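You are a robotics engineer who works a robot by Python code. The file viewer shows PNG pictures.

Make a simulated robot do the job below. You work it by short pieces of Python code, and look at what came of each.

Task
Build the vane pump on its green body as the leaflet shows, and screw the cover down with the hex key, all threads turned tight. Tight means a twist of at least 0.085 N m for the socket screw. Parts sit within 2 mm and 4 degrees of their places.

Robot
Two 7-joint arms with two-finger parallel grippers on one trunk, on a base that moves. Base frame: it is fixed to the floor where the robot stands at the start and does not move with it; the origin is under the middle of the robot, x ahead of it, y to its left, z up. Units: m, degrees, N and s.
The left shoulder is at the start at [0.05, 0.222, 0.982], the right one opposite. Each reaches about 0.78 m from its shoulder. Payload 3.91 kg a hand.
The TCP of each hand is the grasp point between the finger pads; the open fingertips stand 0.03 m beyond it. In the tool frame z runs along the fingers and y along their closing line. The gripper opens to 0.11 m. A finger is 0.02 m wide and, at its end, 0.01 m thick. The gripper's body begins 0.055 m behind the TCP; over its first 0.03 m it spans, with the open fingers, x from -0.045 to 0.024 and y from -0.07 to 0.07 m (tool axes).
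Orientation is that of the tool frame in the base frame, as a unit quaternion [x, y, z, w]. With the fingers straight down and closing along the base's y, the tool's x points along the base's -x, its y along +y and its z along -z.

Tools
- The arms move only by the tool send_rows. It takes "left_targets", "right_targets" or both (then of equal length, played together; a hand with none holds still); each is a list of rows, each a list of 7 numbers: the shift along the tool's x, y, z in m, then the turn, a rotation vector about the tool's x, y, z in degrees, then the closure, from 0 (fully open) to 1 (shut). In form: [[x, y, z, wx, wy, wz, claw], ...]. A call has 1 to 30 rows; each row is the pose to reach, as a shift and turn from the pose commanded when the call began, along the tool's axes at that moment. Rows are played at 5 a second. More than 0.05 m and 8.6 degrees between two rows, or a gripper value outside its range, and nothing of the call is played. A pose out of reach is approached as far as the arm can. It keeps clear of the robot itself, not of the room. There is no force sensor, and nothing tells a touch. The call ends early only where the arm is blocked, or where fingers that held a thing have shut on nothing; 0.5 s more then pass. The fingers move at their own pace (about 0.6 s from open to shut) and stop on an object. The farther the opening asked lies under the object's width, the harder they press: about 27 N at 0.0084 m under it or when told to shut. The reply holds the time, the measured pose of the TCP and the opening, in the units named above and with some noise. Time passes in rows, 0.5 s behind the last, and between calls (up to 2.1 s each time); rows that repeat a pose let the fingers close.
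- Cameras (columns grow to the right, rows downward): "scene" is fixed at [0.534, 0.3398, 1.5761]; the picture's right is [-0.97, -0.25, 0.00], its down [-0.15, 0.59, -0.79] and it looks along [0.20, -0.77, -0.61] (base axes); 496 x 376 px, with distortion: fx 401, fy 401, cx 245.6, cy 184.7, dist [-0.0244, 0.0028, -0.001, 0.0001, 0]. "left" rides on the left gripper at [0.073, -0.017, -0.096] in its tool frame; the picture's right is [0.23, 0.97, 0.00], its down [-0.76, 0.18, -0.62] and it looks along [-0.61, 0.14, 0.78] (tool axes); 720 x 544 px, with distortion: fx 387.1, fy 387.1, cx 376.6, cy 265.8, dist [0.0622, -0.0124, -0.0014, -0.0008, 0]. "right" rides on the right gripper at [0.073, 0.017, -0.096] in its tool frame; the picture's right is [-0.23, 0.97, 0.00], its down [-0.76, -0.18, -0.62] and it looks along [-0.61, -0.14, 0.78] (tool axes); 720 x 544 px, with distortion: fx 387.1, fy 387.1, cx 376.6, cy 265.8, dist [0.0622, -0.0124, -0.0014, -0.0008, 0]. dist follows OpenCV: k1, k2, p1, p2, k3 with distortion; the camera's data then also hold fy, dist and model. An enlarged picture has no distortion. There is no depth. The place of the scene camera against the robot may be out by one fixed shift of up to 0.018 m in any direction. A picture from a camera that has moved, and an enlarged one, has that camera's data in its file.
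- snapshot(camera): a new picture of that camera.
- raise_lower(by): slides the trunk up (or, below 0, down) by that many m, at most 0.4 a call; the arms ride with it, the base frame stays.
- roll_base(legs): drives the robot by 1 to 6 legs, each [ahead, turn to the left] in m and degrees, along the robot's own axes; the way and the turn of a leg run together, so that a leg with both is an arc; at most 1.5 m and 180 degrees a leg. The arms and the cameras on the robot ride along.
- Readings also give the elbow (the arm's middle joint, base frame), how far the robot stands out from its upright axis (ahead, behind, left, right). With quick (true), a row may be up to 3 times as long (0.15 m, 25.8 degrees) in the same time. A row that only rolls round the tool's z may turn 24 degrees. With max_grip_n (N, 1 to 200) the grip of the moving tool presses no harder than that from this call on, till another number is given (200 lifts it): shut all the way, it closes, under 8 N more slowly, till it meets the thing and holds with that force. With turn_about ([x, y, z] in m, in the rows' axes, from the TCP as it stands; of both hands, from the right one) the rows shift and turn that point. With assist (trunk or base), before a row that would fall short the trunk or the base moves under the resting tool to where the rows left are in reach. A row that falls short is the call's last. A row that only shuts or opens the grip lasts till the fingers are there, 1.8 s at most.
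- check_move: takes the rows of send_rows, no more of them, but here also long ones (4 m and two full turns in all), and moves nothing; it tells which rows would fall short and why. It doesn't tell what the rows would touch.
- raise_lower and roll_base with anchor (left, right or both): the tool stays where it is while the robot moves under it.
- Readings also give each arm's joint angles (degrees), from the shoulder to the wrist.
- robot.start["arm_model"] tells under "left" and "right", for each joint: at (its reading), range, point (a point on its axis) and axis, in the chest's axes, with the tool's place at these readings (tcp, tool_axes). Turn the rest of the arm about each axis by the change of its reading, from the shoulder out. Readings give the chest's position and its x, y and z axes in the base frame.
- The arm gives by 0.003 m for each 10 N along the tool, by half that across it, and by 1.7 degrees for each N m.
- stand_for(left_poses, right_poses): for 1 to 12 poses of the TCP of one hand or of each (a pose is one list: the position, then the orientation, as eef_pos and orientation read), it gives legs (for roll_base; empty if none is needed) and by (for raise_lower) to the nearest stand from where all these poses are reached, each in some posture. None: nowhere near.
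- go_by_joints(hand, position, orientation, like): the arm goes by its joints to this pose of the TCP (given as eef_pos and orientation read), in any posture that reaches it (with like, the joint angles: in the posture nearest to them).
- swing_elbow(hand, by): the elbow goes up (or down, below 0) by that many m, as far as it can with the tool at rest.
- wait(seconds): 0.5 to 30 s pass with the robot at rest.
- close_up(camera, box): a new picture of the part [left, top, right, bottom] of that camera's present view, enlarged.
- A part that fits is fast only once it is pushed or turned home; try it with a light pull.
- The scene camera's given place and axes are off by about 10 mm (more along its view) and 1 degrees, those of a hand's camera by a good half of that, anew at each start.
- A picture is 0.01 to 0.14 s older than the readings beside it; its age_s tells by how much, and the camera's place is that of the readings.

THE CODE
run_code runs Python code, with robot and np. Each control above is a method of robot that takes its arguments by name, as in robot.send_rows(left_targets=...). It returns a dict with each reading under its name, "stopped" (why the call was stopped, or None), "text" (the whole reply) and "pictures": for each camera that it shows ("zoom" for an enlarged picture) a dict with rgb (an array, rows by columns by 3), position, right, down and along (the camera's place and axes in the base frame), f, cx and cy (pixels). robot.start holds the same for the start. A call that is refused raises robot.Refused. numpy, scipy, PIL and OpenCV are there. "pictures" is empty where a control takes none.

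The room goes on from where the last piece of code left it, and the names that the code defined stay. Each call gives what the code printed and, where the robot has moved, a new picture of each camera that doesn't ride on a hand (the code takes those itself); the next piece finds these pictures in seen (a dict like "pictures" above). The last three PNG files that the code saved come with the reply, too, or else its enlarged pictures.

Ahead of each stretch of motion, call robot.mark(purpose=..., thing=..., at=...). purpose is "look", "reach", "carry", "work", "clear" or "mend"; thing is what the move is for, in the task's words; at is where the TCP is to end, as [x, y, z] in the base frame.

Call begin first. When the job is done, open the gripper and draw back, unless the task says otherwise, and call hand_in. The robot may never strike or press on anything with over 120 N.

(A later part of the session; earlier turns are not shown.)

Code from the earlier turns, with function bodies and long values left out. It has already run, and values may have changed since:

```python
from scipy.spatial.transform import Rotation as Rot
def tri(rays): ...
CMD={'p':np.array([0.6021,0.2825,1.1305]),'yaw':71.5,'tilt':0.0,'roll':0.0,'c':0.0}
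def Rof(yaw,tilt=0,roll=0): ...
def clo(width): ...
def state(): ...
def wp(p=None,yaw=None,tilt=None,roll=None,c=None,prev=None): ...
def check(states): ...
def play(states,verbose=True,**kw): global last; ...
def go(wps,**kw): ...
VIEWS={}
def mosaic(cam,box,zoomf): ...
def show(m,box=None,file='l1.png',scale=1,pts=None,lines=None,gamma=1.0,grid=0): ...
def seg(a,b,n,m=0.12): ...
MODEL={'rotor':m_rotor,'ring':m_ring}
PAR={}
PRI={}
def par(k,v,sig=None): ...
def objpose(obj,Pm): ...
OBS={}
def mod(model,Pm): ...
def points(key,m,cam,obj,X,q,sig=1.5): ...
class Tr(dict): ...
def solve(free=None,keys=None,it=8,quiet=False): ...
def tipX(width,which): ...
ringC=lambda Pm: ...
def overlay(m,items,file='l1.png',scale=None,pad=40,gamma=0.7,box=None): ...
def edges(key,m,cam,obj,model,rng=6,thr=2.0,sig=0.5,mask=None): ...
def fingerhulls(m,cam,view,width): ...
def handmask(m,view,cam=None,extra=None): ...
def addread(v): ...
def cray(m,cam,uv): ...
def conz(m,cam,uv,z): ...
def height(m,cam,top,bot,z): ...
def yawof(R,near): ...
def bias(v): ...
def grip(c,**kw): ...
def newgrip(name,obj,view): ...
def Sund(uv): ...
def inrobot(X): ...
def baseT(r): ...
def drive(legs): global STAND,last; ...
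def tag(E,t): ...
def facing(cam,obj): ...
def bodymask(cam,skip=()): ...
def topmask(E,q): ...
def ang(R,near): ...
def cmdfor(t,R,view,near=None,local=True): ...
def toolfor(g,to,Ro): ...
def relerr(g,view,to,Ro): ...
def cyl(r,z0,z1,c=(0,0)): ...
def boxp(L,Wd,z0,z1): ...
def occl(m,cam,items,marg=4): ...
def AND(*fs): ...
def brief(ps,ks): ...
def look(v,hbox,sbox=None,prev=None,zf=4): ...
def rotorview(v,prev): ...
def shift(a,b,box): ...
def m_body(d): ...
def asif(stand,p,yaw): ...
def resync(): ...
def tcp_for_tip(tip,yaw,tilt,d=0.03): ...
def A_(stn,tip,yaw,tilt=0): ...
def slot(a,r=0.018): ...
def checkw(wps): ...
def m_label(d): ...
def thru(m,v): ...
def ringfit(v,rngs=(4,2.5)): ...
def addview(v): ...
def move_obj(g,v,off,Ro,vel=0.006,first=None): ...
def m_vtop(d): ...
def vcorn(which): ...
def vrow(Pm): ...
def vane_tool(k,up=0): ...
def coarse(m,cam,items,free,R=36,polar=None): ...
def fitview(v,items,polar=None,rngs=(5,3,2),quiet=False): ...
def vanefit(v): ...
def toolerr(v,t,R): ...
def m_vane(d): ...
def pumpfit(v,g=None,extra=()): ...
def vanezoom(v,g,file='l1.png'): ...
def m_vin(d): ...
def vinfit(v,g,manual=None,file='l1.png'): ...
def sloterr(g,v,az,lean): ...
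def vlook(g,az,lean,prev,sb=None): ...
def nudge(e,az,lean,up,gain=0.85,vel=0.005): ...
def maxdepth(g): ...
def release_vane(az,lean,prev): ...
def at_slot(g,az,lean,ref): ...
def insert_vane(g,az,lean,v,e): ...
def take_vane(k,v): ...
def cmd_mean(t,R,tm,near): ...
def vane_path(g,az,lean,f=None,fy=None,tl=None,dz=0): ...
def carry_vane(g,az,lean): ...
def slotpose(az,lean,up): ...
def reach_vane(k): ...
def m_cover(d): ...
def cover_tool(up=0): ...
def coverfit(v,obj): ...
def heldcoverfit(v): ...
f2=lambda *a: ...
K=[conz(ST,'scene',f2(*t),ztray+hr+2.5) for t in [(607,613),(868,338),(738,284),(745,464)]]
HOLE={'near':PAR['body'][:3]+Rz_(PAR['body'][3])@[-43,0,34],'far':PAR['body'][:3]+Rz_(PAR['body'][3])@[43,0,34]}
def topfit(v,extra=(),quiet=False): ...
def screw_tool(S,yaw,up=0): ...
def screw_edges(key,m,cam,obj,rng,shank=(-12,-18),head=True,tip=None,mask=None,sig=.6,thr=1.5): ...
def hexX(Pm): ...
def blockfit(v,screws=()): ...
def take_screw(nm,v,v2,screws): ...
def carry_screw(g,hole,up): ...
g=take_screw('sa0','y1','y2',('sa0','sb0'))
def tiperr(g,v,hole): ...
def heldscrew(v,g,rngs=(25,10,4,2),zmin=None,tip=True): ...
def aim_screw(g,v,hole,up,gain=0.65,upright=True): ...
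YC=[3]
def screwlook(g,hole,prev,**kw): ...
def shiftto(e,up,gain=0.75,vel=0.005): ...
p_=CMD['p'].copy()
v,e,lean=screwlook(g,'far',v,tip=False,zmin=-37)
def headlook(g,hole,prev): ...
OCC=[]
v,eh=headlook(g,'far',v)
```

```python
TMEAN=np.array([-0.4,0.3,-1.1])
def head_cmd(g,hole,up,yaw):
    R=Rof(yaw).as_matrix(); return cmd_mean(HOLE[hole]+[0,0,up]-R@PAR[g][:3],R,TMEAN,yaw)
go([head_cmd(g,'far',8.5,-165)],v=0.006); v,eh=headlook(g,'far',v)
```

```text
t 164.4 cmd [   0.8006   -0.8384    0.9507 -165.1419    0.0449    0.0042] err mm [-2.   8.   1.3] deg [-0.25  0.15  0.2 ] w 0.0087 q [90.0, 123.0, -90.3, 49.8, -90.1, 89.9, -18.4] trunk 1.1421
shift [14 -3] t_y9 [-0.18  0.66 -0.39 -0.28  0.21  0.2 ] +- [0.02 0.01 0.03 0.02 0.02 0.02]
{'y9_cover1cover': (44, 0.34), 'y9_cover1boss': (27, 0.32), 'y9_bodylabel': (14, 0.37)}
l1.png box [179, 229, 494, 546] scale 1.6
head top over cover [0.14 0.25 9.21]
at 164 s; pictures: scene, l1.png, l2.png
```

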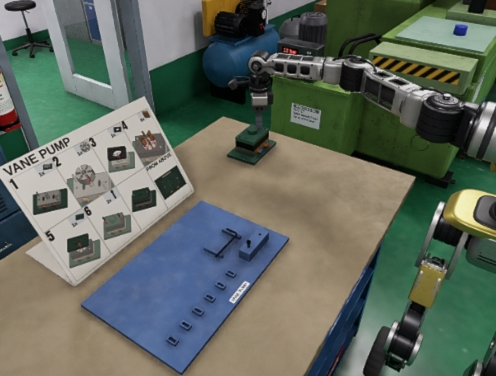

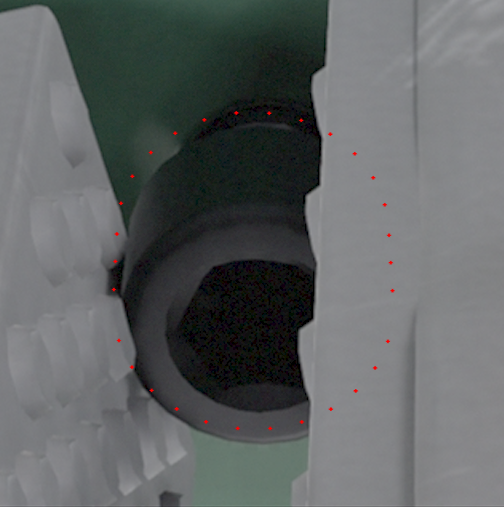

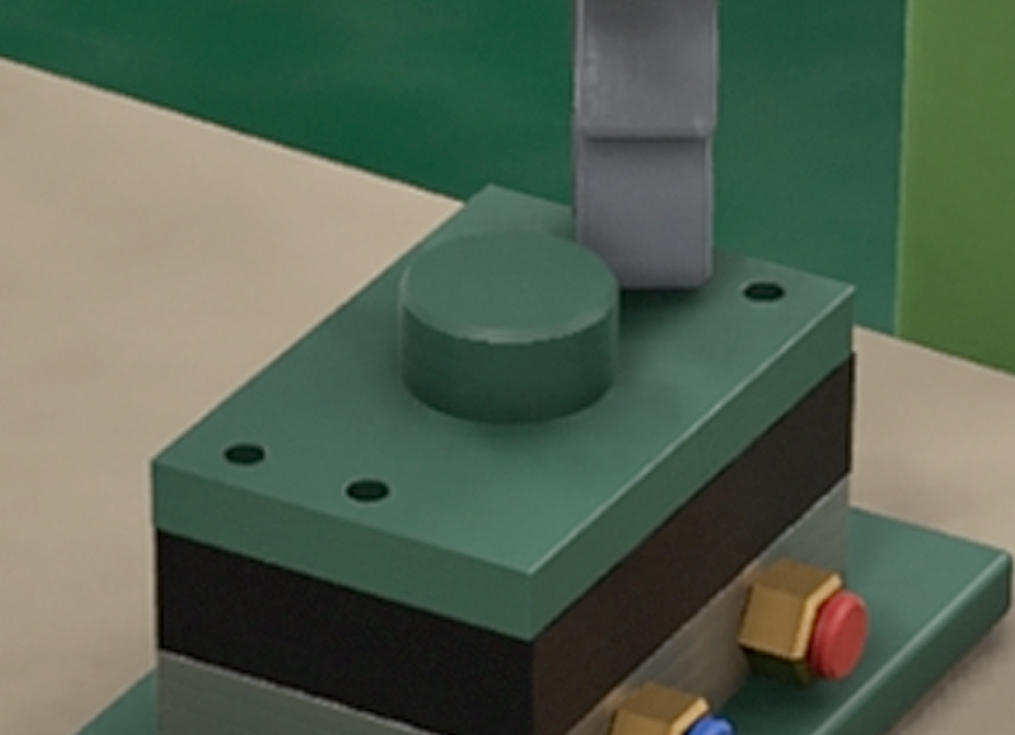

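```python
def rollrows(deg,dz=0.0,step=22,dxy=(0,0)):
    """pure roll about the tool's z (clockwise from above > 0), optionally after a small shift"""
    s0=state(); out=[]
    if dz or any(dxy): s0=wp(p=CMD['p']+[dxy[0],dxy[1],dz]); out.append(s0)
    n=2
    while True:
        k=np.arange(n)+0.5; sp=np.minimum(1,np.minimum(k/1.2,(n-k)/1.5))
        if sp.sum()*step>=abs(deg): break
        n+=1
    for a in np.cumsum(sp)/sp.sum()*deg:
        R=(Rof(*s0[3:6])*Rot.from_euler('z',a,degrees=True)).as_matrix(); s=s0.copy(); s[3:6]=ang(R,s0[3]-a); out.append(s)
    return out
robot.mark(purpose='work',thing='socket screw',at=list(CMD['p']))
ss=rollrows(165,-0.0007,step=18); print(check(ss)); play(ss)
v,eh=headlook(g,'far',v)
```

```text
every row is in reach
t 167.3 cmd [   0.8006   -0.8384    0.95   -330.1419   -0.0423   -0.0157] err mm [-3.7  7.4  1.1] deg [-0.13  0.04 -0.2 ] w 0.0087 q [93.0, 123.2, -90.1, 50.1, -92.9, 90.8, 146.9] trunk 1.1458
shift [-1 -2] t_y10 [-0.71  0.57 -0.1  -0.13  0.03 -0.2 ] +- [0.03 0.02 0.06 0.03 0.05 0.02]
{'y10_cover1cover': (39, 0.24), 'y10_cover1boss': (17, 0.1)}
l1.png box [179, 229, 494, 546] scale 1.6
head top over cover [-0.45 -0.14  8.8 ]
at 167 s; pictures: scene, l1.png, l2.png
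```

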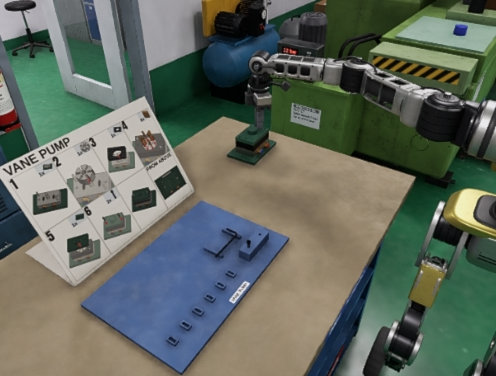

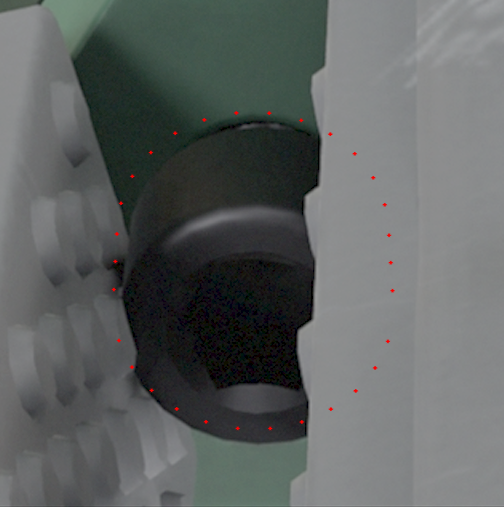

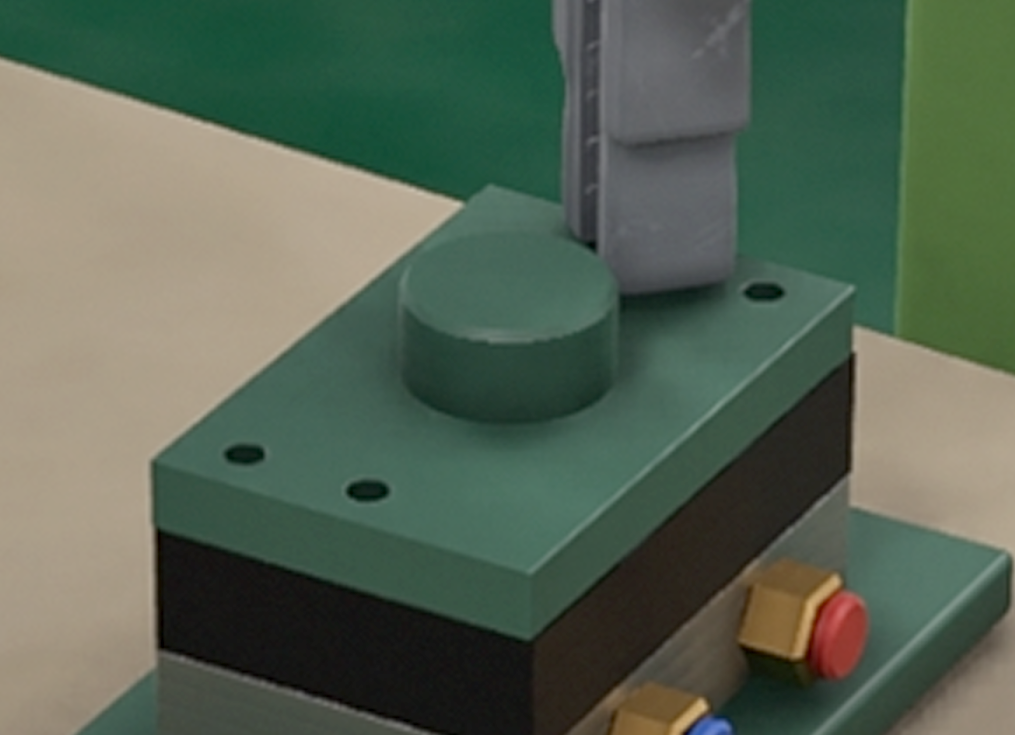

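```python
robot.mark(purpose='clear',thing='socket screw',at=list(CMD['p']+[0,0,0.05]))
grip(clo(0.021))
YC[0]+=1; v='y%d'%YC[0]; look(v,[60,0,660,330],None,prev='y10'); par('sa1',np.r_[HOLE['far']+[0,0,9.2],PAR['sa0'][3]-165]); topfit(v,[('sa1',cyl(5,0,-9))]); vfar=v
VIEWS[v]['zv']=z=robot.close_up(camera='right',box=[300,140,420,230])['pictures']['zoom']
screw_edges(v+'_sa1',z,v,'sa1',8,shank=None,thr=.7,mask=handmask(z,v))
overlay(z,[(v,'sa1','scr'+v+'_sa1'),(v,'sa1',hexX(PAR))],gamma=.45,pad=40,scale=3)
```

```text
t 167.8 cmd [   0.8006   -0.8384    0.95   -330.1419   -0.0423   -0.0157] err mm [-2.6  8.2  0.8] deg [-0.1  -0.07  0.41] w 0.0206 q [93.1, 123.0, -90.2, 49.8, -92.9, 90.7, 146.5] trunk 1.1455
shift [ 0 -1] t_y11 [-0.28  0.84 -0.04 -0.28  0.25 -0.03] +- [0.03 0.03 0.07 0.03 0.05 0.02]
{'y11_cover1cover': (35, 0.66), 'y11_cover1boss': (9, 1.03)}
l1.png box [209, 262, 464, 541] scale 3
at 168 s; pictures: scene, l1.png
```

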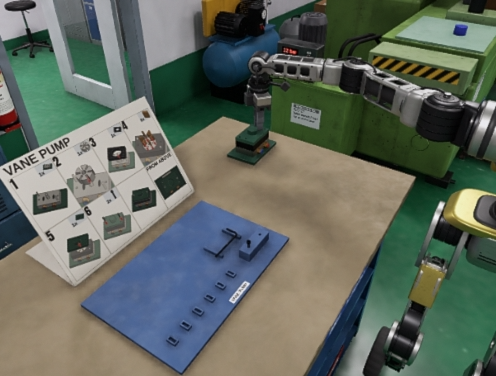

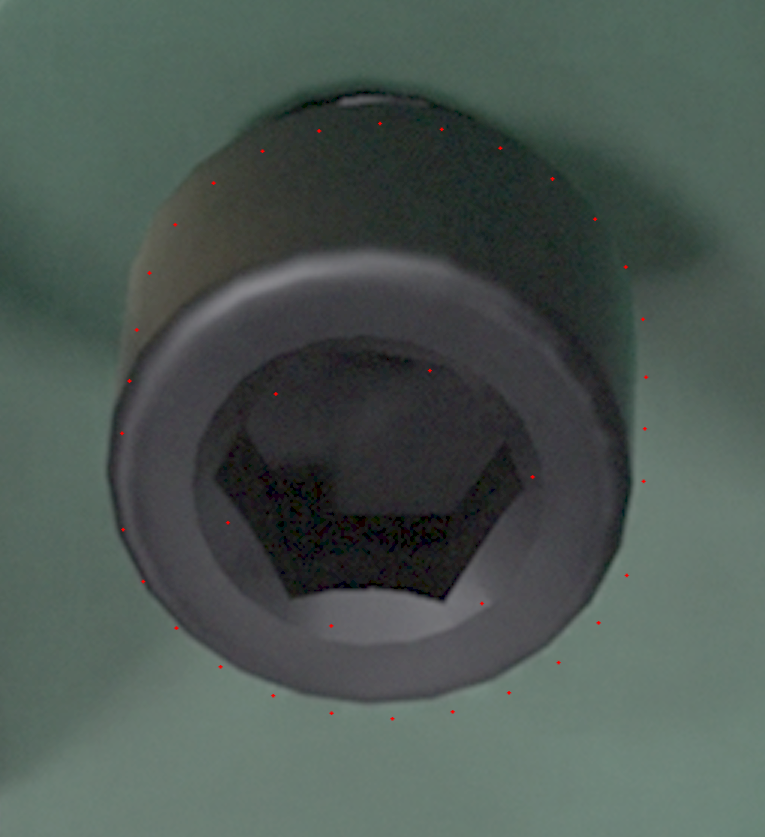

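```python
def hexfit(v,nm,qs):
    """qs: consecutive socket corners, left -> lower left -> lower right -> right ... in the zoom"""
    z=VIEWS[v]['zv']; qs=np.array(qs,float); d_=conz(z,v,qs[1],PAR[nm][2])-conz(z,v,qs[2],PAR[nm][2]); PAR[nm][3]=np.degrees(np.arctan2(d_[1],d_[0]))
    points(v+'_hex'+nm,z,v,nm,lambda Pm:hexX(Pm)[:len(qs)],qs,1)
hexfit(vfar,'sa1',np.array([(214,473),(290,600),(445,602),(526,482)])/3+[209,262])
robot.mark(purpose='reach',thing='socket screw',at=list(PAR['sb0'][:3]/1e3+[0,0,0.024]))
TMEAN_T=np.array([-1.6,0.7,-0.8])
c=cmd_mean(*screw_tool(PAR['sb0'][:3],-165,16),TMEAN_T,-165); c['c']=clo(0.024); c1=dict(c); c1['p']=c['p']+[0,0,0.05]; c1['yaw']=-172
go([dict(p=CMD['p']+[0,0,0.05],yaw=-322),c1,c],blend=0.03)
look('z1',[120,0,600,320],[213,100,295,162],prev='y2'); blockfit('z1',('sb0',)); print(toolerr('z1',*screw_tool(PAR['sb0'][:3],-165,16)))
show(VIEWS['z1']['m'],None,'l1.png',.6,gamma=.7); show(VIEWS['z1']['s'],[90,90,380,300],'l2.png',3.5,gamma=.7);
```

```text
t 173.0 cmd [   0.7101   -0.3223    0.9428 -165.1419    0.0449    0.0042] err mm [-5.7  7.1 -0. ] deg [ 0.01 -0.04  0.32] w 0.0235 q [78.9, 77.9, -78.6, 84.3, -92.5, 90.3, 60.8] trunk 1.1435
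shift [-7 -4] t_z1 [-2.67 -0.48 -1.78  0.04 -0.19  0.21] +- [0.05 0.04 0.06 0.04 0.05 0.03]
{'z1_blockblock': (41, 0.18), 'z1_sb0scrz1sb0': (30, 0.58)}
(array([-1.24,  0.87,  0.98]), array([-0.01,  0.2 , -0.21]))
at 173 s; pictures: scene, l1.png, l2.png
```

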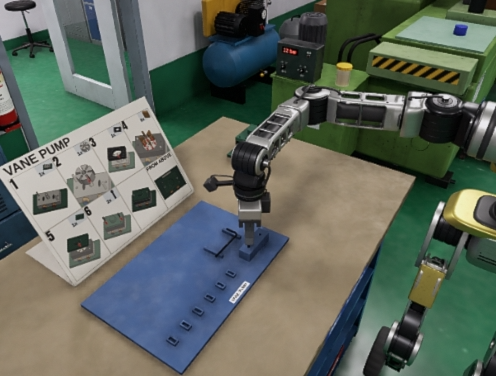

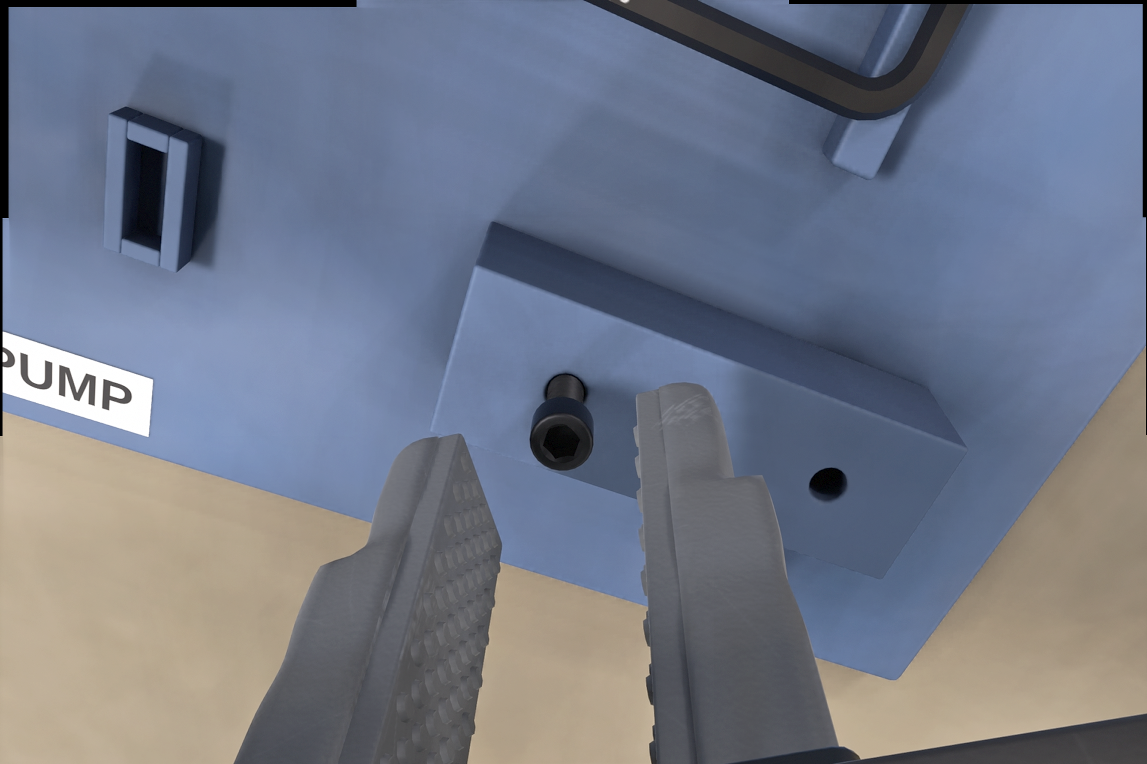

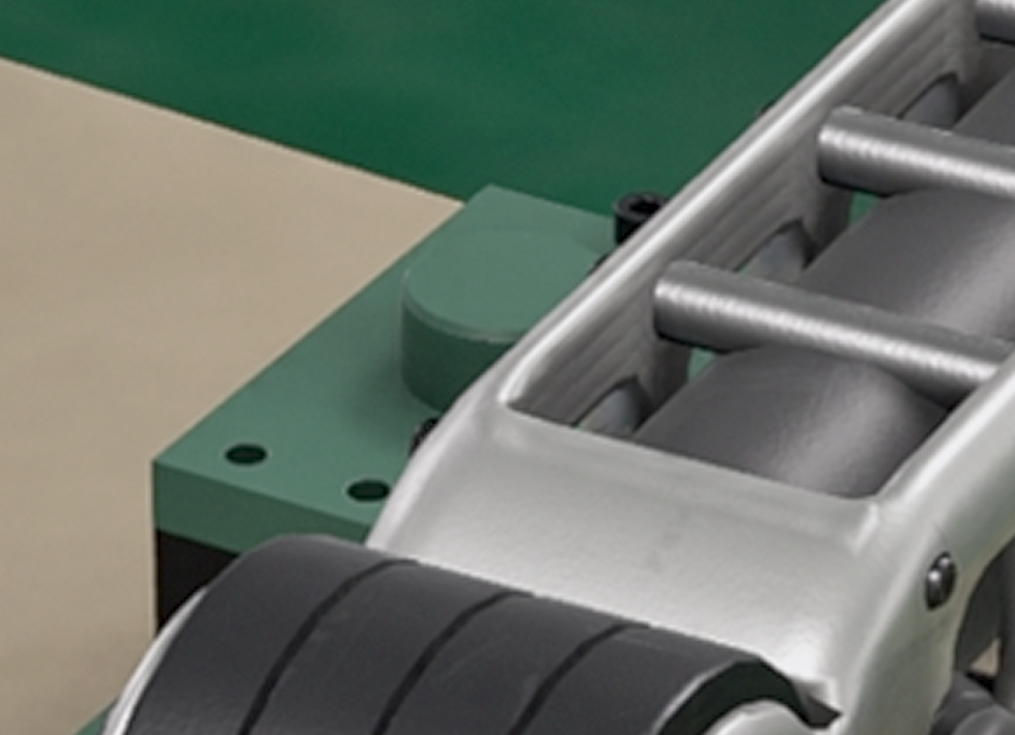

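```python
def screw_tool(S,yaw,up=0): return S+[0,0,23.4+up],Rof(yaw).as_matrix()
TMEAN_T=np.array([-1.6,0.9,-0.6])
g=take_screw('sb0','z1','z2',('sb0',))
TMEAN=np.array([-0.6,0.9,-0.9]); carry_screw(g,'near',6); OCC=[('sa1',cyl(5,0,-9))]
def screwlook(g,hole,prev,first=False,**kw):
    YC[0]+=1; v='y%d'%YC[0]; look(v,[120,0,680,330],[213,100,295,162],prev=prev); topfit(v,[((g,v),cyl(5,0,-45))]+OCC)
    VIEWS[v]['zv']=robot.close_up(camera='right',box=[310,120,430,210])['pictures']['zoom']
    PRI[g]=(PAR[g].copy(),np.array([.5,.2,.15,3,3,.5])); heldscrew(v,g,rngs=((25,) if first else ())+(10,4,2),**kw); return (v,)+tiperr(g,v,hole)
v,e,lean=screwlook(g,'near','y7',first=True)
s=VIEWS[v]['s']
for rng in (3,2):
    screw_edges(v+'_ssa1',s,'scene','sa1',rng,shank=None,sig=.3); screw_edges(vfar+'_sa1',VIEWS[vfar]['zv'],vfar,'sa1',rng*3,shank=None,thr=.7); solve(['sa1'],quiet=rng>2)
print('far head',PAR['sa1'][:3]-HOLE['far']); overlay(s,[('scene','sa1','scr'+v+'_ssa1')],'l3.png',pad=30,scale=7)
```

```text
t 174.1 cmd [   0.7108   -0.3215    0.9266 -165.1419    0.0449    0.0042] err mm [-3.7  6.5  0.4] deg [ 0.01 -0.04  0.32] w 0.0235 q [77.1, 77.7, -79.3, 83.7, -92.6, 87.7, 60.6] trunk 1.1435
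shift [-5 -1] t_z2 [-2.48 -0.98 -1.33  0.04 -0.15  0.18] +- [0.05 0.03 0.07 0.04 0.06 0.03]
{'z2_blockblock': (32, 0.22), 'z2_sb0scrz2sb0': (30, 0.57)}
[-0.28  0.85 -0.09] [ 0.    0.16 -0.18]
t 174.7 cmd [   0.7109   -0.3208    0.9265 -165.1419    0.0449    0.0042] err mm [-5.9  6.4  0.8] deg [ 0.01 -0.04  0.32] w 0.0086 q [77.1, 77.5, -79.3, 83.6, -92.7, 87.8, 60.7] trunk 1.1435
t 178.7 cmd [   0.8255   -0.7565    0.9923 -165.1419    0.0449    0.0042] err mm [-4.1  7.8  0. ] deg [ 0.01 -0.04  0.32] w 0.0086 q [85.6, 116.9, -80.0, 55.3, -91.8, 95.9, -6.8] trunk 1.1406
shift [-6 -6] t_y12 [-1.21 -0.26 -0.57  0.03 -0.1   0.03] +- [0.03 0.03 0.04 0.02 0.02 0.02]
{'y12_cover1cover': (60, 0.29), 'y12_cover1boss': (23, 0.22), 'y12_bodylabel': (32, 0.18)}
g_sb [ 0.07 -0.14 23.21 -0.33 -0.15 -0.  ] +- [0.05 0.05 0.09 0.07 0.04 0.5 ]
{'y12_hd': (4, 1.19), 'y12_scr': (23, 0.23), 'y12_sscr': (32, 0.57)}
l1.png box [121, 130, 436, 546] scale 1.6
l2.png box [141, 125, 252, 269] scale 4
tip [-0.67 -1.37  6.84] lean [-0.36  0.11  0.  ]
sa1 [ 797.03 -831.46  928.89  -75.07] +- [0.03 0.01 0.04 0.61]
{'y11_sa1': (30, 0.62), 'y11_hexsa1': (8, 0.61), 'y12_ssa1': (30, 0.31)}
far head [-0.2639 -0.2913  9.1148]
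l3.png box [235, 115, 313, 192] scale 7
at 179 s; pictures: scene, l1.png, l2.png, l3.png
```

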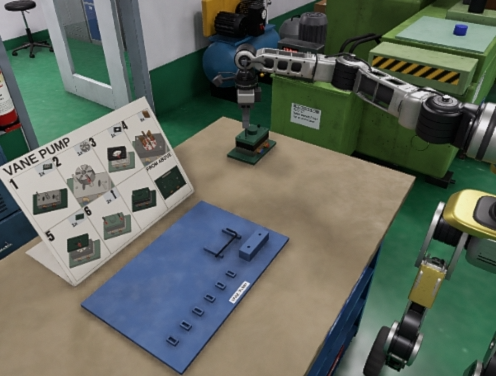

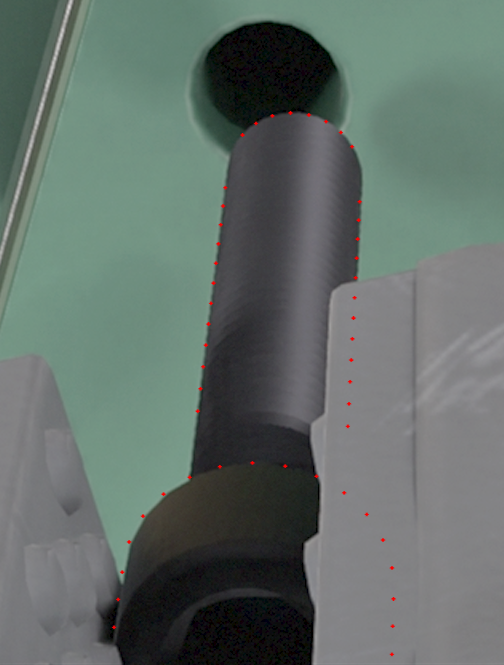

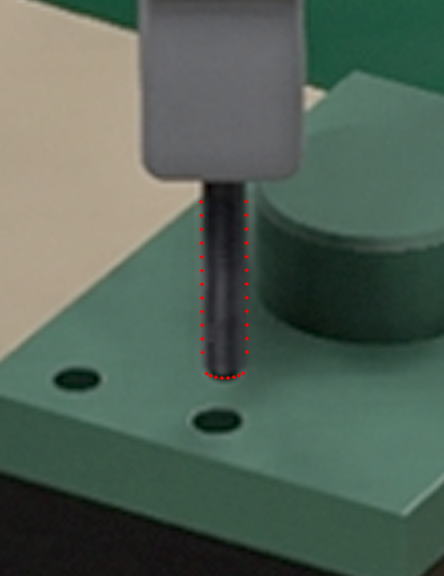

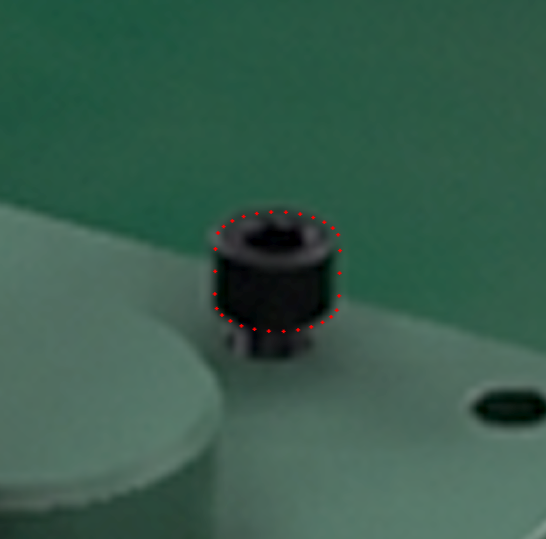

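```python
t0_=PAR['t_'+v][:3].copy()
shiftto(e,1.8,gain=0.75); v,e,lean=screwlook(g,'near',v)
tm=0.55*PAR['t_'+v][:3]+0.25*t0_+0.2*TMEAN; ee=e-(PAR['t_'+v][:3]-tm); print(ee)
assert np.linalg.norm(ee[:2])<1.0
shiftto(ee,-3.2,gain=1,vel=0.002); v,e,lean=screwlook(g,'near',v,tip=False,zmin=-37)
```

```text
t 179.7 cmd [   0.826    -0.7555    0.9872 -165.1419    0.0449    0.0042] err mm [-3.7  8.3  0.5] deg [ 0.02 -0.16  0.32] w 0.0086 q [86.0, 116.6, -81.3, 55.0, -91.5, 95.1, -6.8] trunk 1.1406
shift [ 3 10] t_y13 [-0.23  0.16 -0.96  0.05 -0.12  0.06] +- [0.03 0.03 0.04 0.02 0.02 0.02]
{'y13_cover1cover': (55, 0.28), 'y13_cover1boss': (23, 0.12), 'y13_bodylabel': (32, 0.19)}
g_sb [ 0.2  -0.09 22.99 -0.31 -0.2  -0.  ] +- [0.05 0.05 0.09 0.07 0.05 0.5 ]
{'y13_hd': (4, 1.37), 'y13_scr': (22, 0.26), 'y13_sscr': (32, 0.51)}
l1.png box [121, 130, 436, 546] scale 1.6
l2.png box [137, 134, 249, 278] scale 4
tip [0.94 0.09 1.63] lean [-0.34  0.14  0.  ]
[0.6204 0.1344 1.7393]
t 180.8 cmd [   0.8254   -0.7556    0.9823 -165.1419    0.0449    0.0042] err mm [-2.2  8.3  0.8] deg [ 0.01 -0.04  0.32] w 0.0086 q [86.4, 116.8, -82.3, 55.5, -91.2, 94.5, -6.5] trunk 1.1406
shift [ 7 -3] t_y14 [-0.12  1.13 -0.07  0.05 -0.07  0.03] +- [0.03 0.03 0.04 0.02 0.02 0.02]
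{'y14_cover1cover': (55, 0.27), 'y14_cover1boss': (22, 0.13), 'y14_bodylabel': (32, 0.18)}
g_sb [ 0.21 -0.02 22.99 -0.21 -0.01 -0.  ] +- [0.08 0.06 0.14 0.14 0.25 0.5 ]
{'y14_hd': (4, 1.41), 'y14_scr': (10, 0.19), 'y14_sscr': (20, 0.96)}
l1.png box [122, 205, 437, 546] scale 1.6
l2.png box [138, 142, 249, 271] scale 4
tip [ 0.51  0.98 -2.41] lean [-0.19  0.03  0.  ]
at 181 s; pictures: scene, l1.png, l2.png
```

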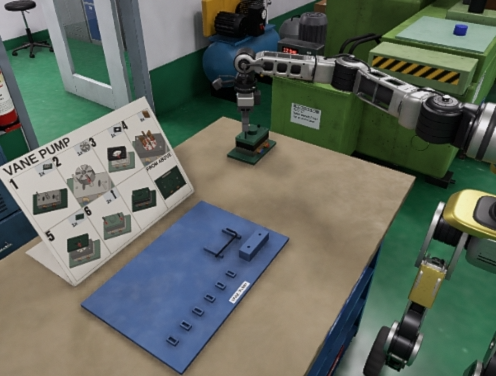

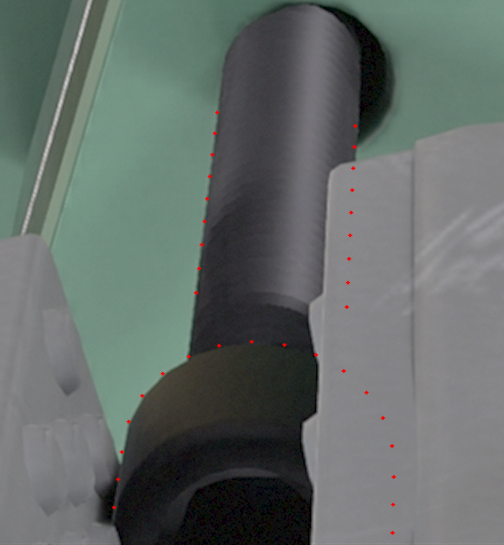

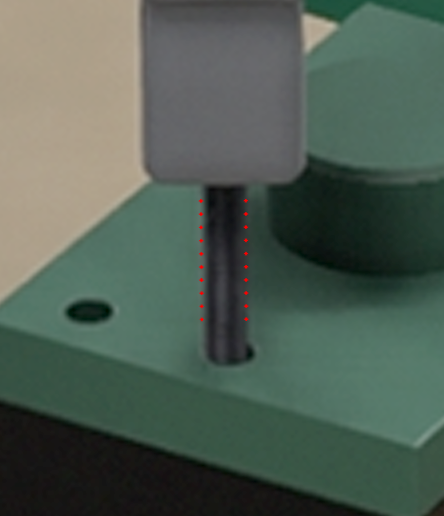

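```python
def headlook(g,hole,prev):
    YC[0]+=1; v='y%d'%YC[0]; look(v,[60,0,680,330],[213,100,295,162],prev=prev); topfit(v,[((g,v),cyl(5,0,-20))]+OCC)
    VIEWS[v]['zv']=z=robot.close_up(camera='right',box=[300,140,420,230])['pictures']['zoom']
    overlay(z,[(v,(g,v),'scry7_hd')],gamma=.5,pad=70,scale=1.6); show(VIEWS[v]['s'],[90,90,380,300],'l2.png',3.5,gamma=.7)
    t,R=objpose((g,v),PAR); e=t-HOLE[hole]; print('head top over cover',np.round(e,2)); return v,e
d=np.array([-0.35,-0.7,0])/1e3
go([dict(p=CMD['p']+d+[0,0,-0.001]),dict(p=CMD['p']+d+[0,0,-0.014])],v=0.005,blend=0.0005); v,eh=headlook(g,'near',v)
assert eh[2]<29.3
TMEAN=np.array([-0.25,0.55,-0.9])
go([head_cmd(g,'near',8.7,-165)],v=0.007); v,eh=headlook(g,'near',v)
```

```text
t 182.1 cmd [   0.825    -0.7563    0.9683 -165.1419    0.0449    0.0042] err mm [-3.8  7.7  0.6] deg [ 0.01 -0.04  0.32] w 0.0086 q [87.5, 116.9, -85.7, 55.6, -90.3, 92.2, -6.6] trunk 1.1406
shift [-4  7] t_y15 [ 0.35  0.75 -0.75  0.03 -0.09  0.02] +- [0.03 0.02 0.04 0.02 0.01 0.02]
{'y15_cover1cover': (55, 0.31), 'y15_cover1boss': (24, 0.15), 'y15_bodylabel': (32, 0.19)}
l1.png box [181, 229, 497, 546] scale 1.6
head top over cover [ 0.67  0.03 26.71]
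t 183.4 cmd [   0.825    -0.7562    0.9504 -165.1419    0.0449    0.0042] err mm [-2.9  8.1  1.8] deg [ 0.15 -0.26  0.32] w 0.0086 q [88.9, 117.2, -89.7, 56.0, -89.2, 89.5, -6.4] trunk 1.1406
shift [-2 -8] t_y16 [-0.29  0.61  0.17  0.05 -0.17  0.09] +- [0.02 0.02 0.03 0.02 0.01 0.02]
{'y16_cover1cover': (48, 0.53), 'y16_cover1boss': (19, 0.12), 'y16_bodylabel': (32, 0.15)}
l1.png box [181, 229, 497, 546] scale 1.6
head top over cover [0.03 0.08 9.77]
at 183 s; pictures: scene, l1.png, l2.png
```

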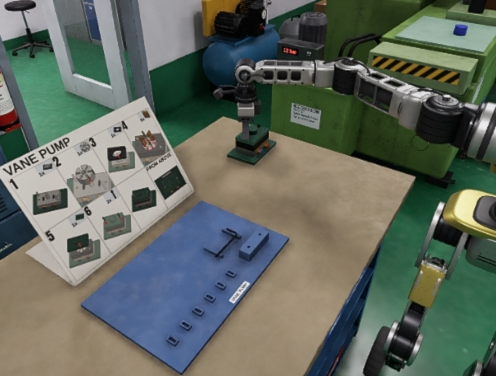

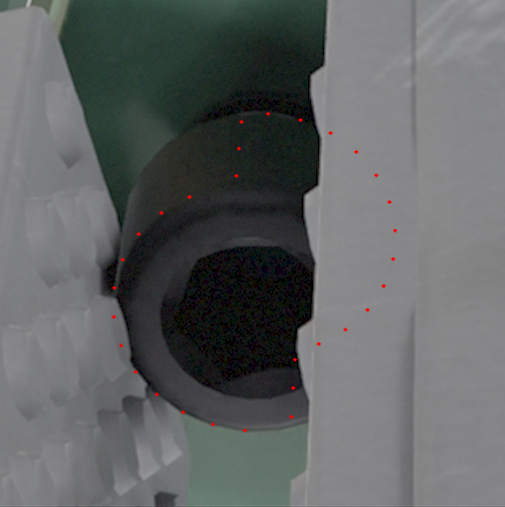

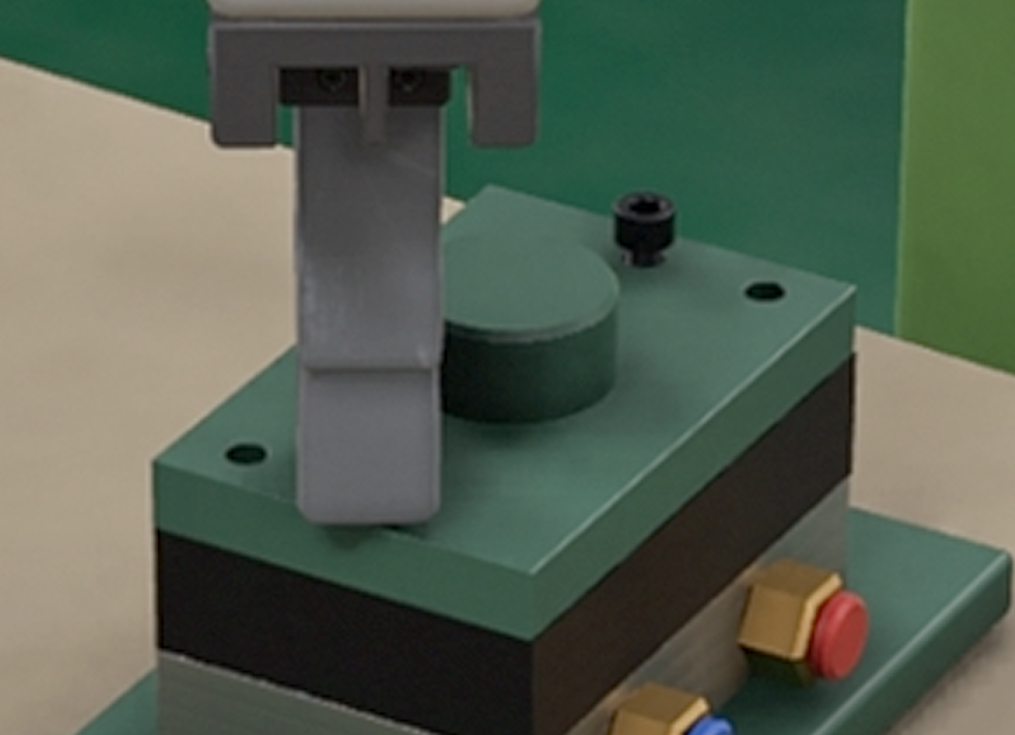

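```python
robot.mark(purpose='work',thing='socket screw',at=list(CMD['p']))
ss=rollrows(160,-0.0005,step=18); assert 'every' in check(ss); play(ss)
v,eh=headlook(g,'near',v)
robot.mark(purpose='clear',thing='socket screw',at=list(CMD['p']+[0,0,0.05]))
grip(clo(0.021))
pv=v; YC[0]+=1; v='y%d'%YC[0]; look(v,[60,0,660,330],None,prev=pv); par('sb1',np.r_[HOLE['near']+[0,0,9.2],0]); topfit(v,[('sb1',cyl(5,0,-9))]+OCC); vnear=v
VIEWS[v]['zv']=z=robot.close_up(camera='right',box=[300,140,420,230])['pictures']['zoom']
screw_edges(v+'_sb1',z,v,'sb1',8,shank=None,thr=.7,mask=handmask(z,v))
overlay(z,[(v,'sb1','scr'+v+'_sb1')],gamma=.45,pad=40,scale=3)
SK=mosaic('scene',[196,213,278,275],6); show(SK,None,'l2.png',2.8,gamma=.6);
```

```text
t 186.1 cmd [   0.825    -0.7562    0.9499 -325.1419   -0.0407   -0.0193] err mm [-3.9  7.9  2.4] deg [-0.1  -0.08  0.42] w 0.0086 q [90.3, 117.1, -90.0, 55.9, -90.4, 90.1, 153.6] trunk 1.1402
shift [-3 -8] t_y17 [-0.07  1.03  0.34 -0.13 -0.22  0.25] +- [0.03 0.02 0.04 0.05 0.04 0.03]
{'y17_cover1cover': (18, 0.23), 'y17_cover1boss': (30, 0.24)}
l1.png box [181, 229, 497, 546] scale 1.6
head top over cover [-0.08  0.21  9.44]
t 186.7 cmd [   0.825    -0.7562    0.9499 -325.1419   -0.0407   -0.0193] err mm [-2.   8.6  0.5] deg [-0.07 -0.19  0.16] w 0.0209 q [90.3, 116.9, -90.1, 55.6, -90.3, 90.0, 153.6] trunk 1.1402
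shift [-6 -6] t_y18 [ 0.83  1.49 -0.34 -0.18  0.05  0.13] +- [0.03 0.02 0.05 0.04 0.04 0.04]
{'y18_cover1cover': (17, 0.75), 'y18_cover1boss': (22, 0.37)}
l1.png box [205, 248, 461, 528] scale 3
at 187 s; pictures: scene, l1.png, l2.png
```

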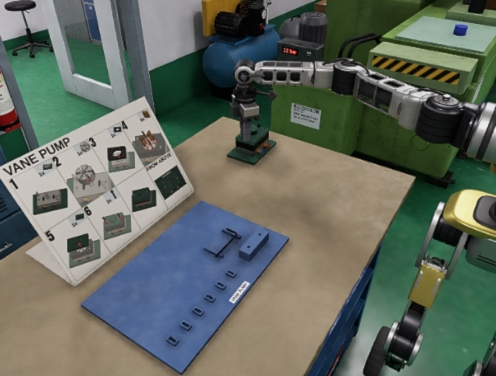

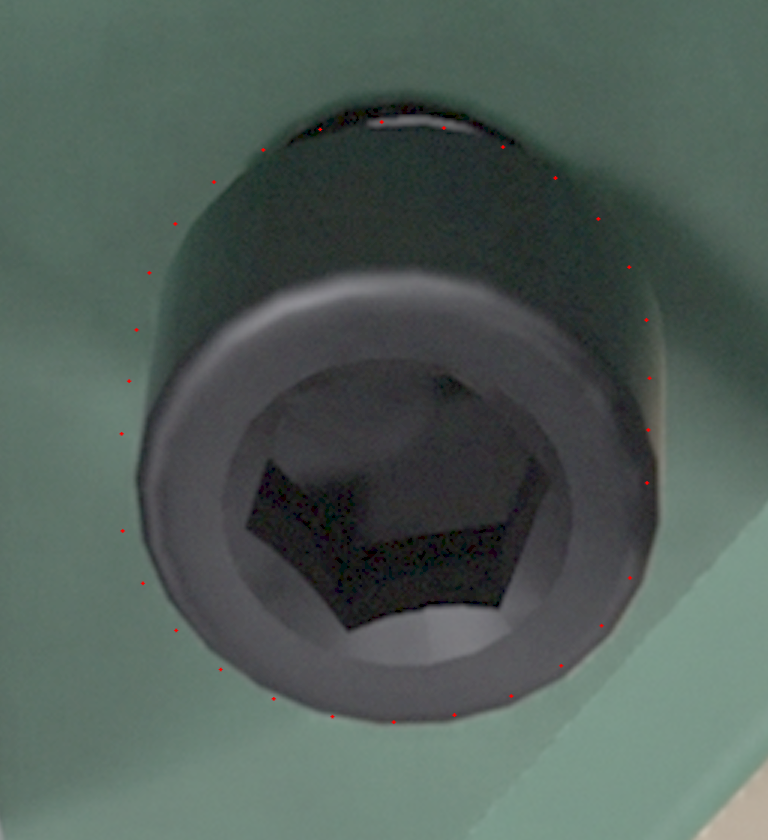

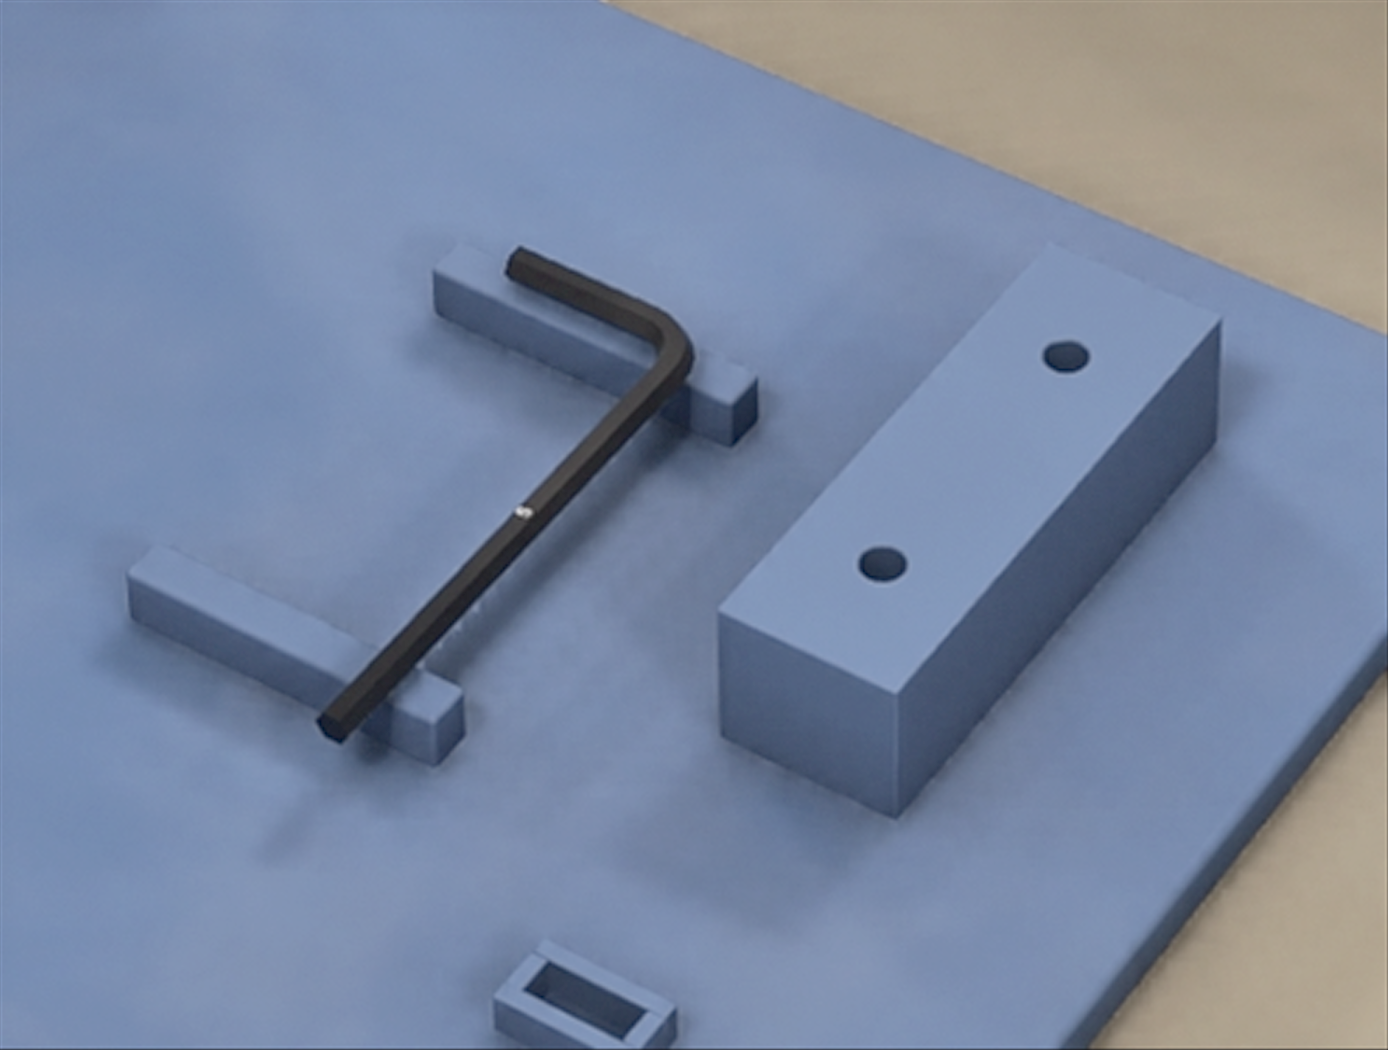

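```python
hexfit(vnear,'sb1',np.array([(245,526),(348,632),(499,608),(550,478)])/3+[205,248])
PRI['sb1']=(PAR['sb1'].copy(),np.array([.3,.3,.2,30])); solve(['sb1'])
PRE={'key0':np.array([[1.,0,0],[0,0,-1],[0,1,0]])}   # key x -> +u, key z -> -w
_objpose=objpose
def objpose(obj,Pm):
    t,R=_objpose(obj,Pm)
    return (t,R@PRE[obj]) if obj in PRE else (t,R)
par('d_key',[92.6,32.5,5.0],[1,1,.2])
def m_key(d):
    Lk,Sk,af=d; r=af/np.sqrt(3); out=[]
    def add(E,n1,n2,t): out.append(np.c_[E,np.tile(np.r_[t,n1,n2],(len(E),1))])
    cs=lambda a:np.array([np.cos(np.radians(a)),np.sin(np.radians(a))])
    for k in range(6):
        c,c2,na,nb=r*cs(60*k),r*cs(60*k+60),cs(60*k-30),cs(60*k+30)
        add(seg([c[0],c[1],0.5],[c[0],c[1],Lk-10],24,.01),[*na,0],[*nb,0],0)
        add(seg([c[0],c[1],0],[c2[0],c2[1],0],3,.25),[*nb,0],[0,0,-1],1)
        add(seg([10,c[1],Lk-c[0]],[Sk-.5,c[1],Lk-c[0]],7,.02),[0,na[1],-na[0]],[0,nb[1],-nb[0]],2)
        add(seg([Sk,c[1],Lk-c[0]],[Sk,c2[1],Lk-c2[0]],3,.25),[0,nb[1],-nb[0]],[1,0,0],3)
    return np.vstack(out)
MODEL['key']=m_key
def keymask(cam,obj,zmin=-1,inner=False):
    def f(E,q):
        D=facing(cam,obj)-E[:,:3]; a=(D*E[:,7:10]).sum(1)>0; b=(D*E[:,10:13]).sum(1)>0
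        return ((a|b) if inner else (a^b))&(E[:,2]>zmin)
    return f
par('key0',np.r_[K[0],-18.45])
for rng in (8,4,2):
    edges('sk_key',SK,'scene','key0','key',min(rng,3),mask=keymask('scene','key0'),sig=.4)
    for vv in ('p','q','x1','z1'):
        mm=VIEWS[vv]['m']; edges(vv+'_key',mm,vv,'key0','key',rng,thr=3,mask=AND(keymask(vv,'key0'),topmask,handmask(mm,vv)),sig=1)
    solve(['key0','d_key'],quiet=rng>2)
def visible(key): o=OBS[key]; return (o['cam'],o['obj'],mod(o['model'],PAR)[o['idx']])
overlay(SK,[visible('sk_key')],pad=15); overlay(VIEWS['x1']['m'],[visible('x1_key')],'l2.png')
```

```text
sb1 [ 819.45 -749.2   933.22  -23.32] +- [0.09 0.03 0.17 0.28]
{'y18_sb1': (30, 2.88), 'y18_hexsb1': (8, 18.74)}
key0 [ 775.02 -279.39  870.4   -18.39] +- [0.05 0.07 0.05 0.05]
d_key [92.07 32.84  4.86] +- [0.07 0.09 0.04]
numpy/_core/fromnumeric.py:3860: RuntimeWarning: Mean of empty slice.
  return _methods._mean(a, axis=axis, dtype=dtype,
numpy/_core/_methods.py:144: RuntimeWarning: invalid value encountered in scalar divide
  ret = ret.dtype.type(ret / rcount)
{'sk_key': (80, 0.13), 'p_key': (1, 0.13), 'q_key': (0, nan), 'x1_key': (18, 0.97), 'z1_key': (10, 0.65)}
l1.png box [98, 74, 251, 280] scale 4
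l2.png box [226, 1105, 1083, 1353] scale 1.4
at 187 s; pictures: l1.png, l2.png
```

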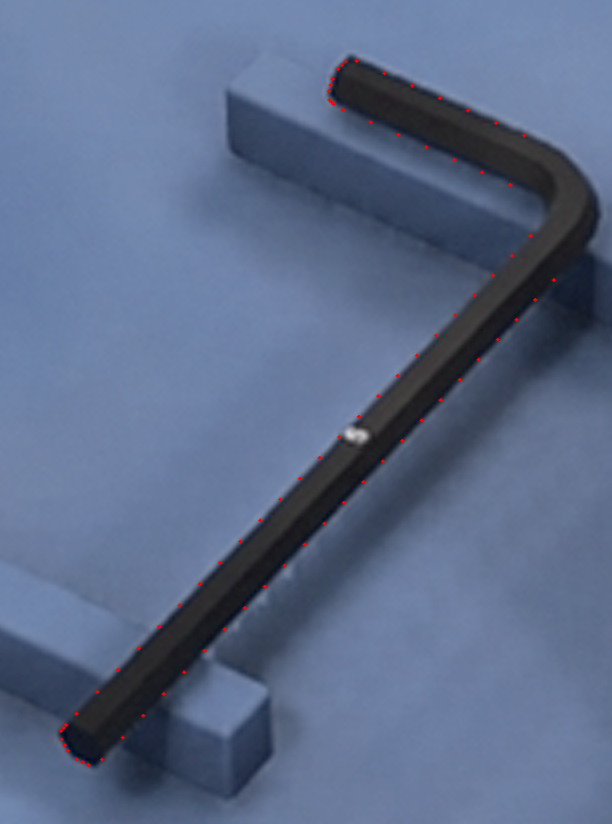

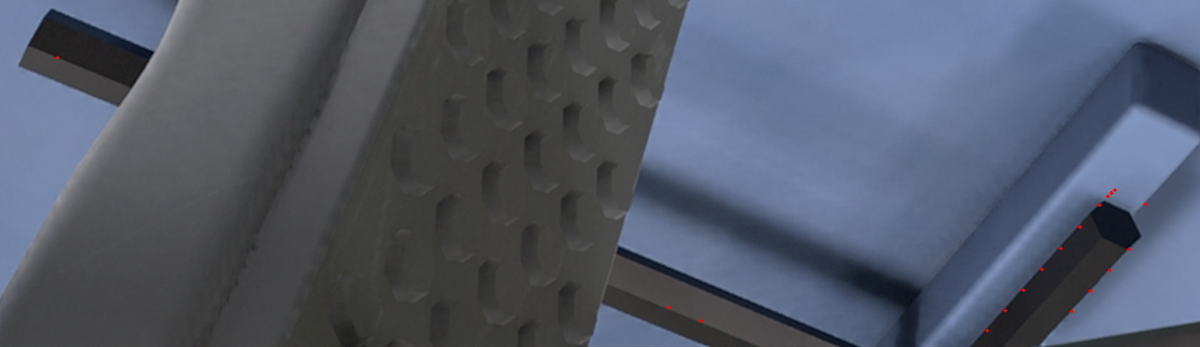

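```python
PAR['sb1'][:]=PRI['sb1'][0]
for rng in (8,4):
    screw_edges(vnear+'_sb1',VIEWS[vnear]['zv'],vnear,'sb1',rng,shank=None,thr=.7); solve(['sb1'],quiet=rng>4)
print(PAR['sb1'][:3]-HOLE['near'])
print(tri([cray(VIEWS['x1']['m'],'x1',np.array([1152,260])/1.4+[200,1080]),cray(SK,'scene',np.array([513,263])/2.8)]))
print('x1 short end at z',conz(VIEWS['x1']['m'],'x1',np.array([1152,260])/1.4+[200,1080],870.3))
print('q tip top face',conz(VIEWS['q']['m'],'q',np.array([117,72])/2+[820,0],872.8),'scene',conz(SK,'scene',np.array([330,729])/2.8,870.3))
for k in ('p_key','q_key','x1_key','z1_key'): del OBS[k]
overlay(VIEWS['q']['m'],[('q','key0','key')],'l1.png',box=[800,0,1300,200],scale=2)
overlay(VIEWS['x1']['m'],[('x1','key0','key')],'l2.png',box=[200,1080,1150,1353],scale=1.4)
overlay(VIEWS['z1']['m'],[('z1','key0','key')],'l3.png',box=[950,0,1700,300],scale=1.6)
```

```text
sb1 [ 821.73 -748.39  928.83  -58.27] +- [0.07 0.02 0.12 0.6 ]
{'y18_sb1': (29, 0.4), 'y18_hexsb1': (8, 0.35)}
[-0.0112  0.3231  9.0518]
(array([ 776.7343, -375.854 ,  872.0946]), [np.float64(0.170139013271521), np.float64(0.1701390132715419)])
x1 short end at z [ 774.742  -376.3719  870.3   ]
q tip top face [ 774.8415 -278.1882  872.8   ] scene [ 775.1543 -279.3298  870.3   ]
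l1.png box [800, 0, 1300, 200] scale 2
l2.png box [200, 1080, 1150, 1353] scale 1.4
l3.png box [950, 0, 1700, 300] scale 1.6
at 187 s; pictures: l1.png, l2.png, l3.png
```

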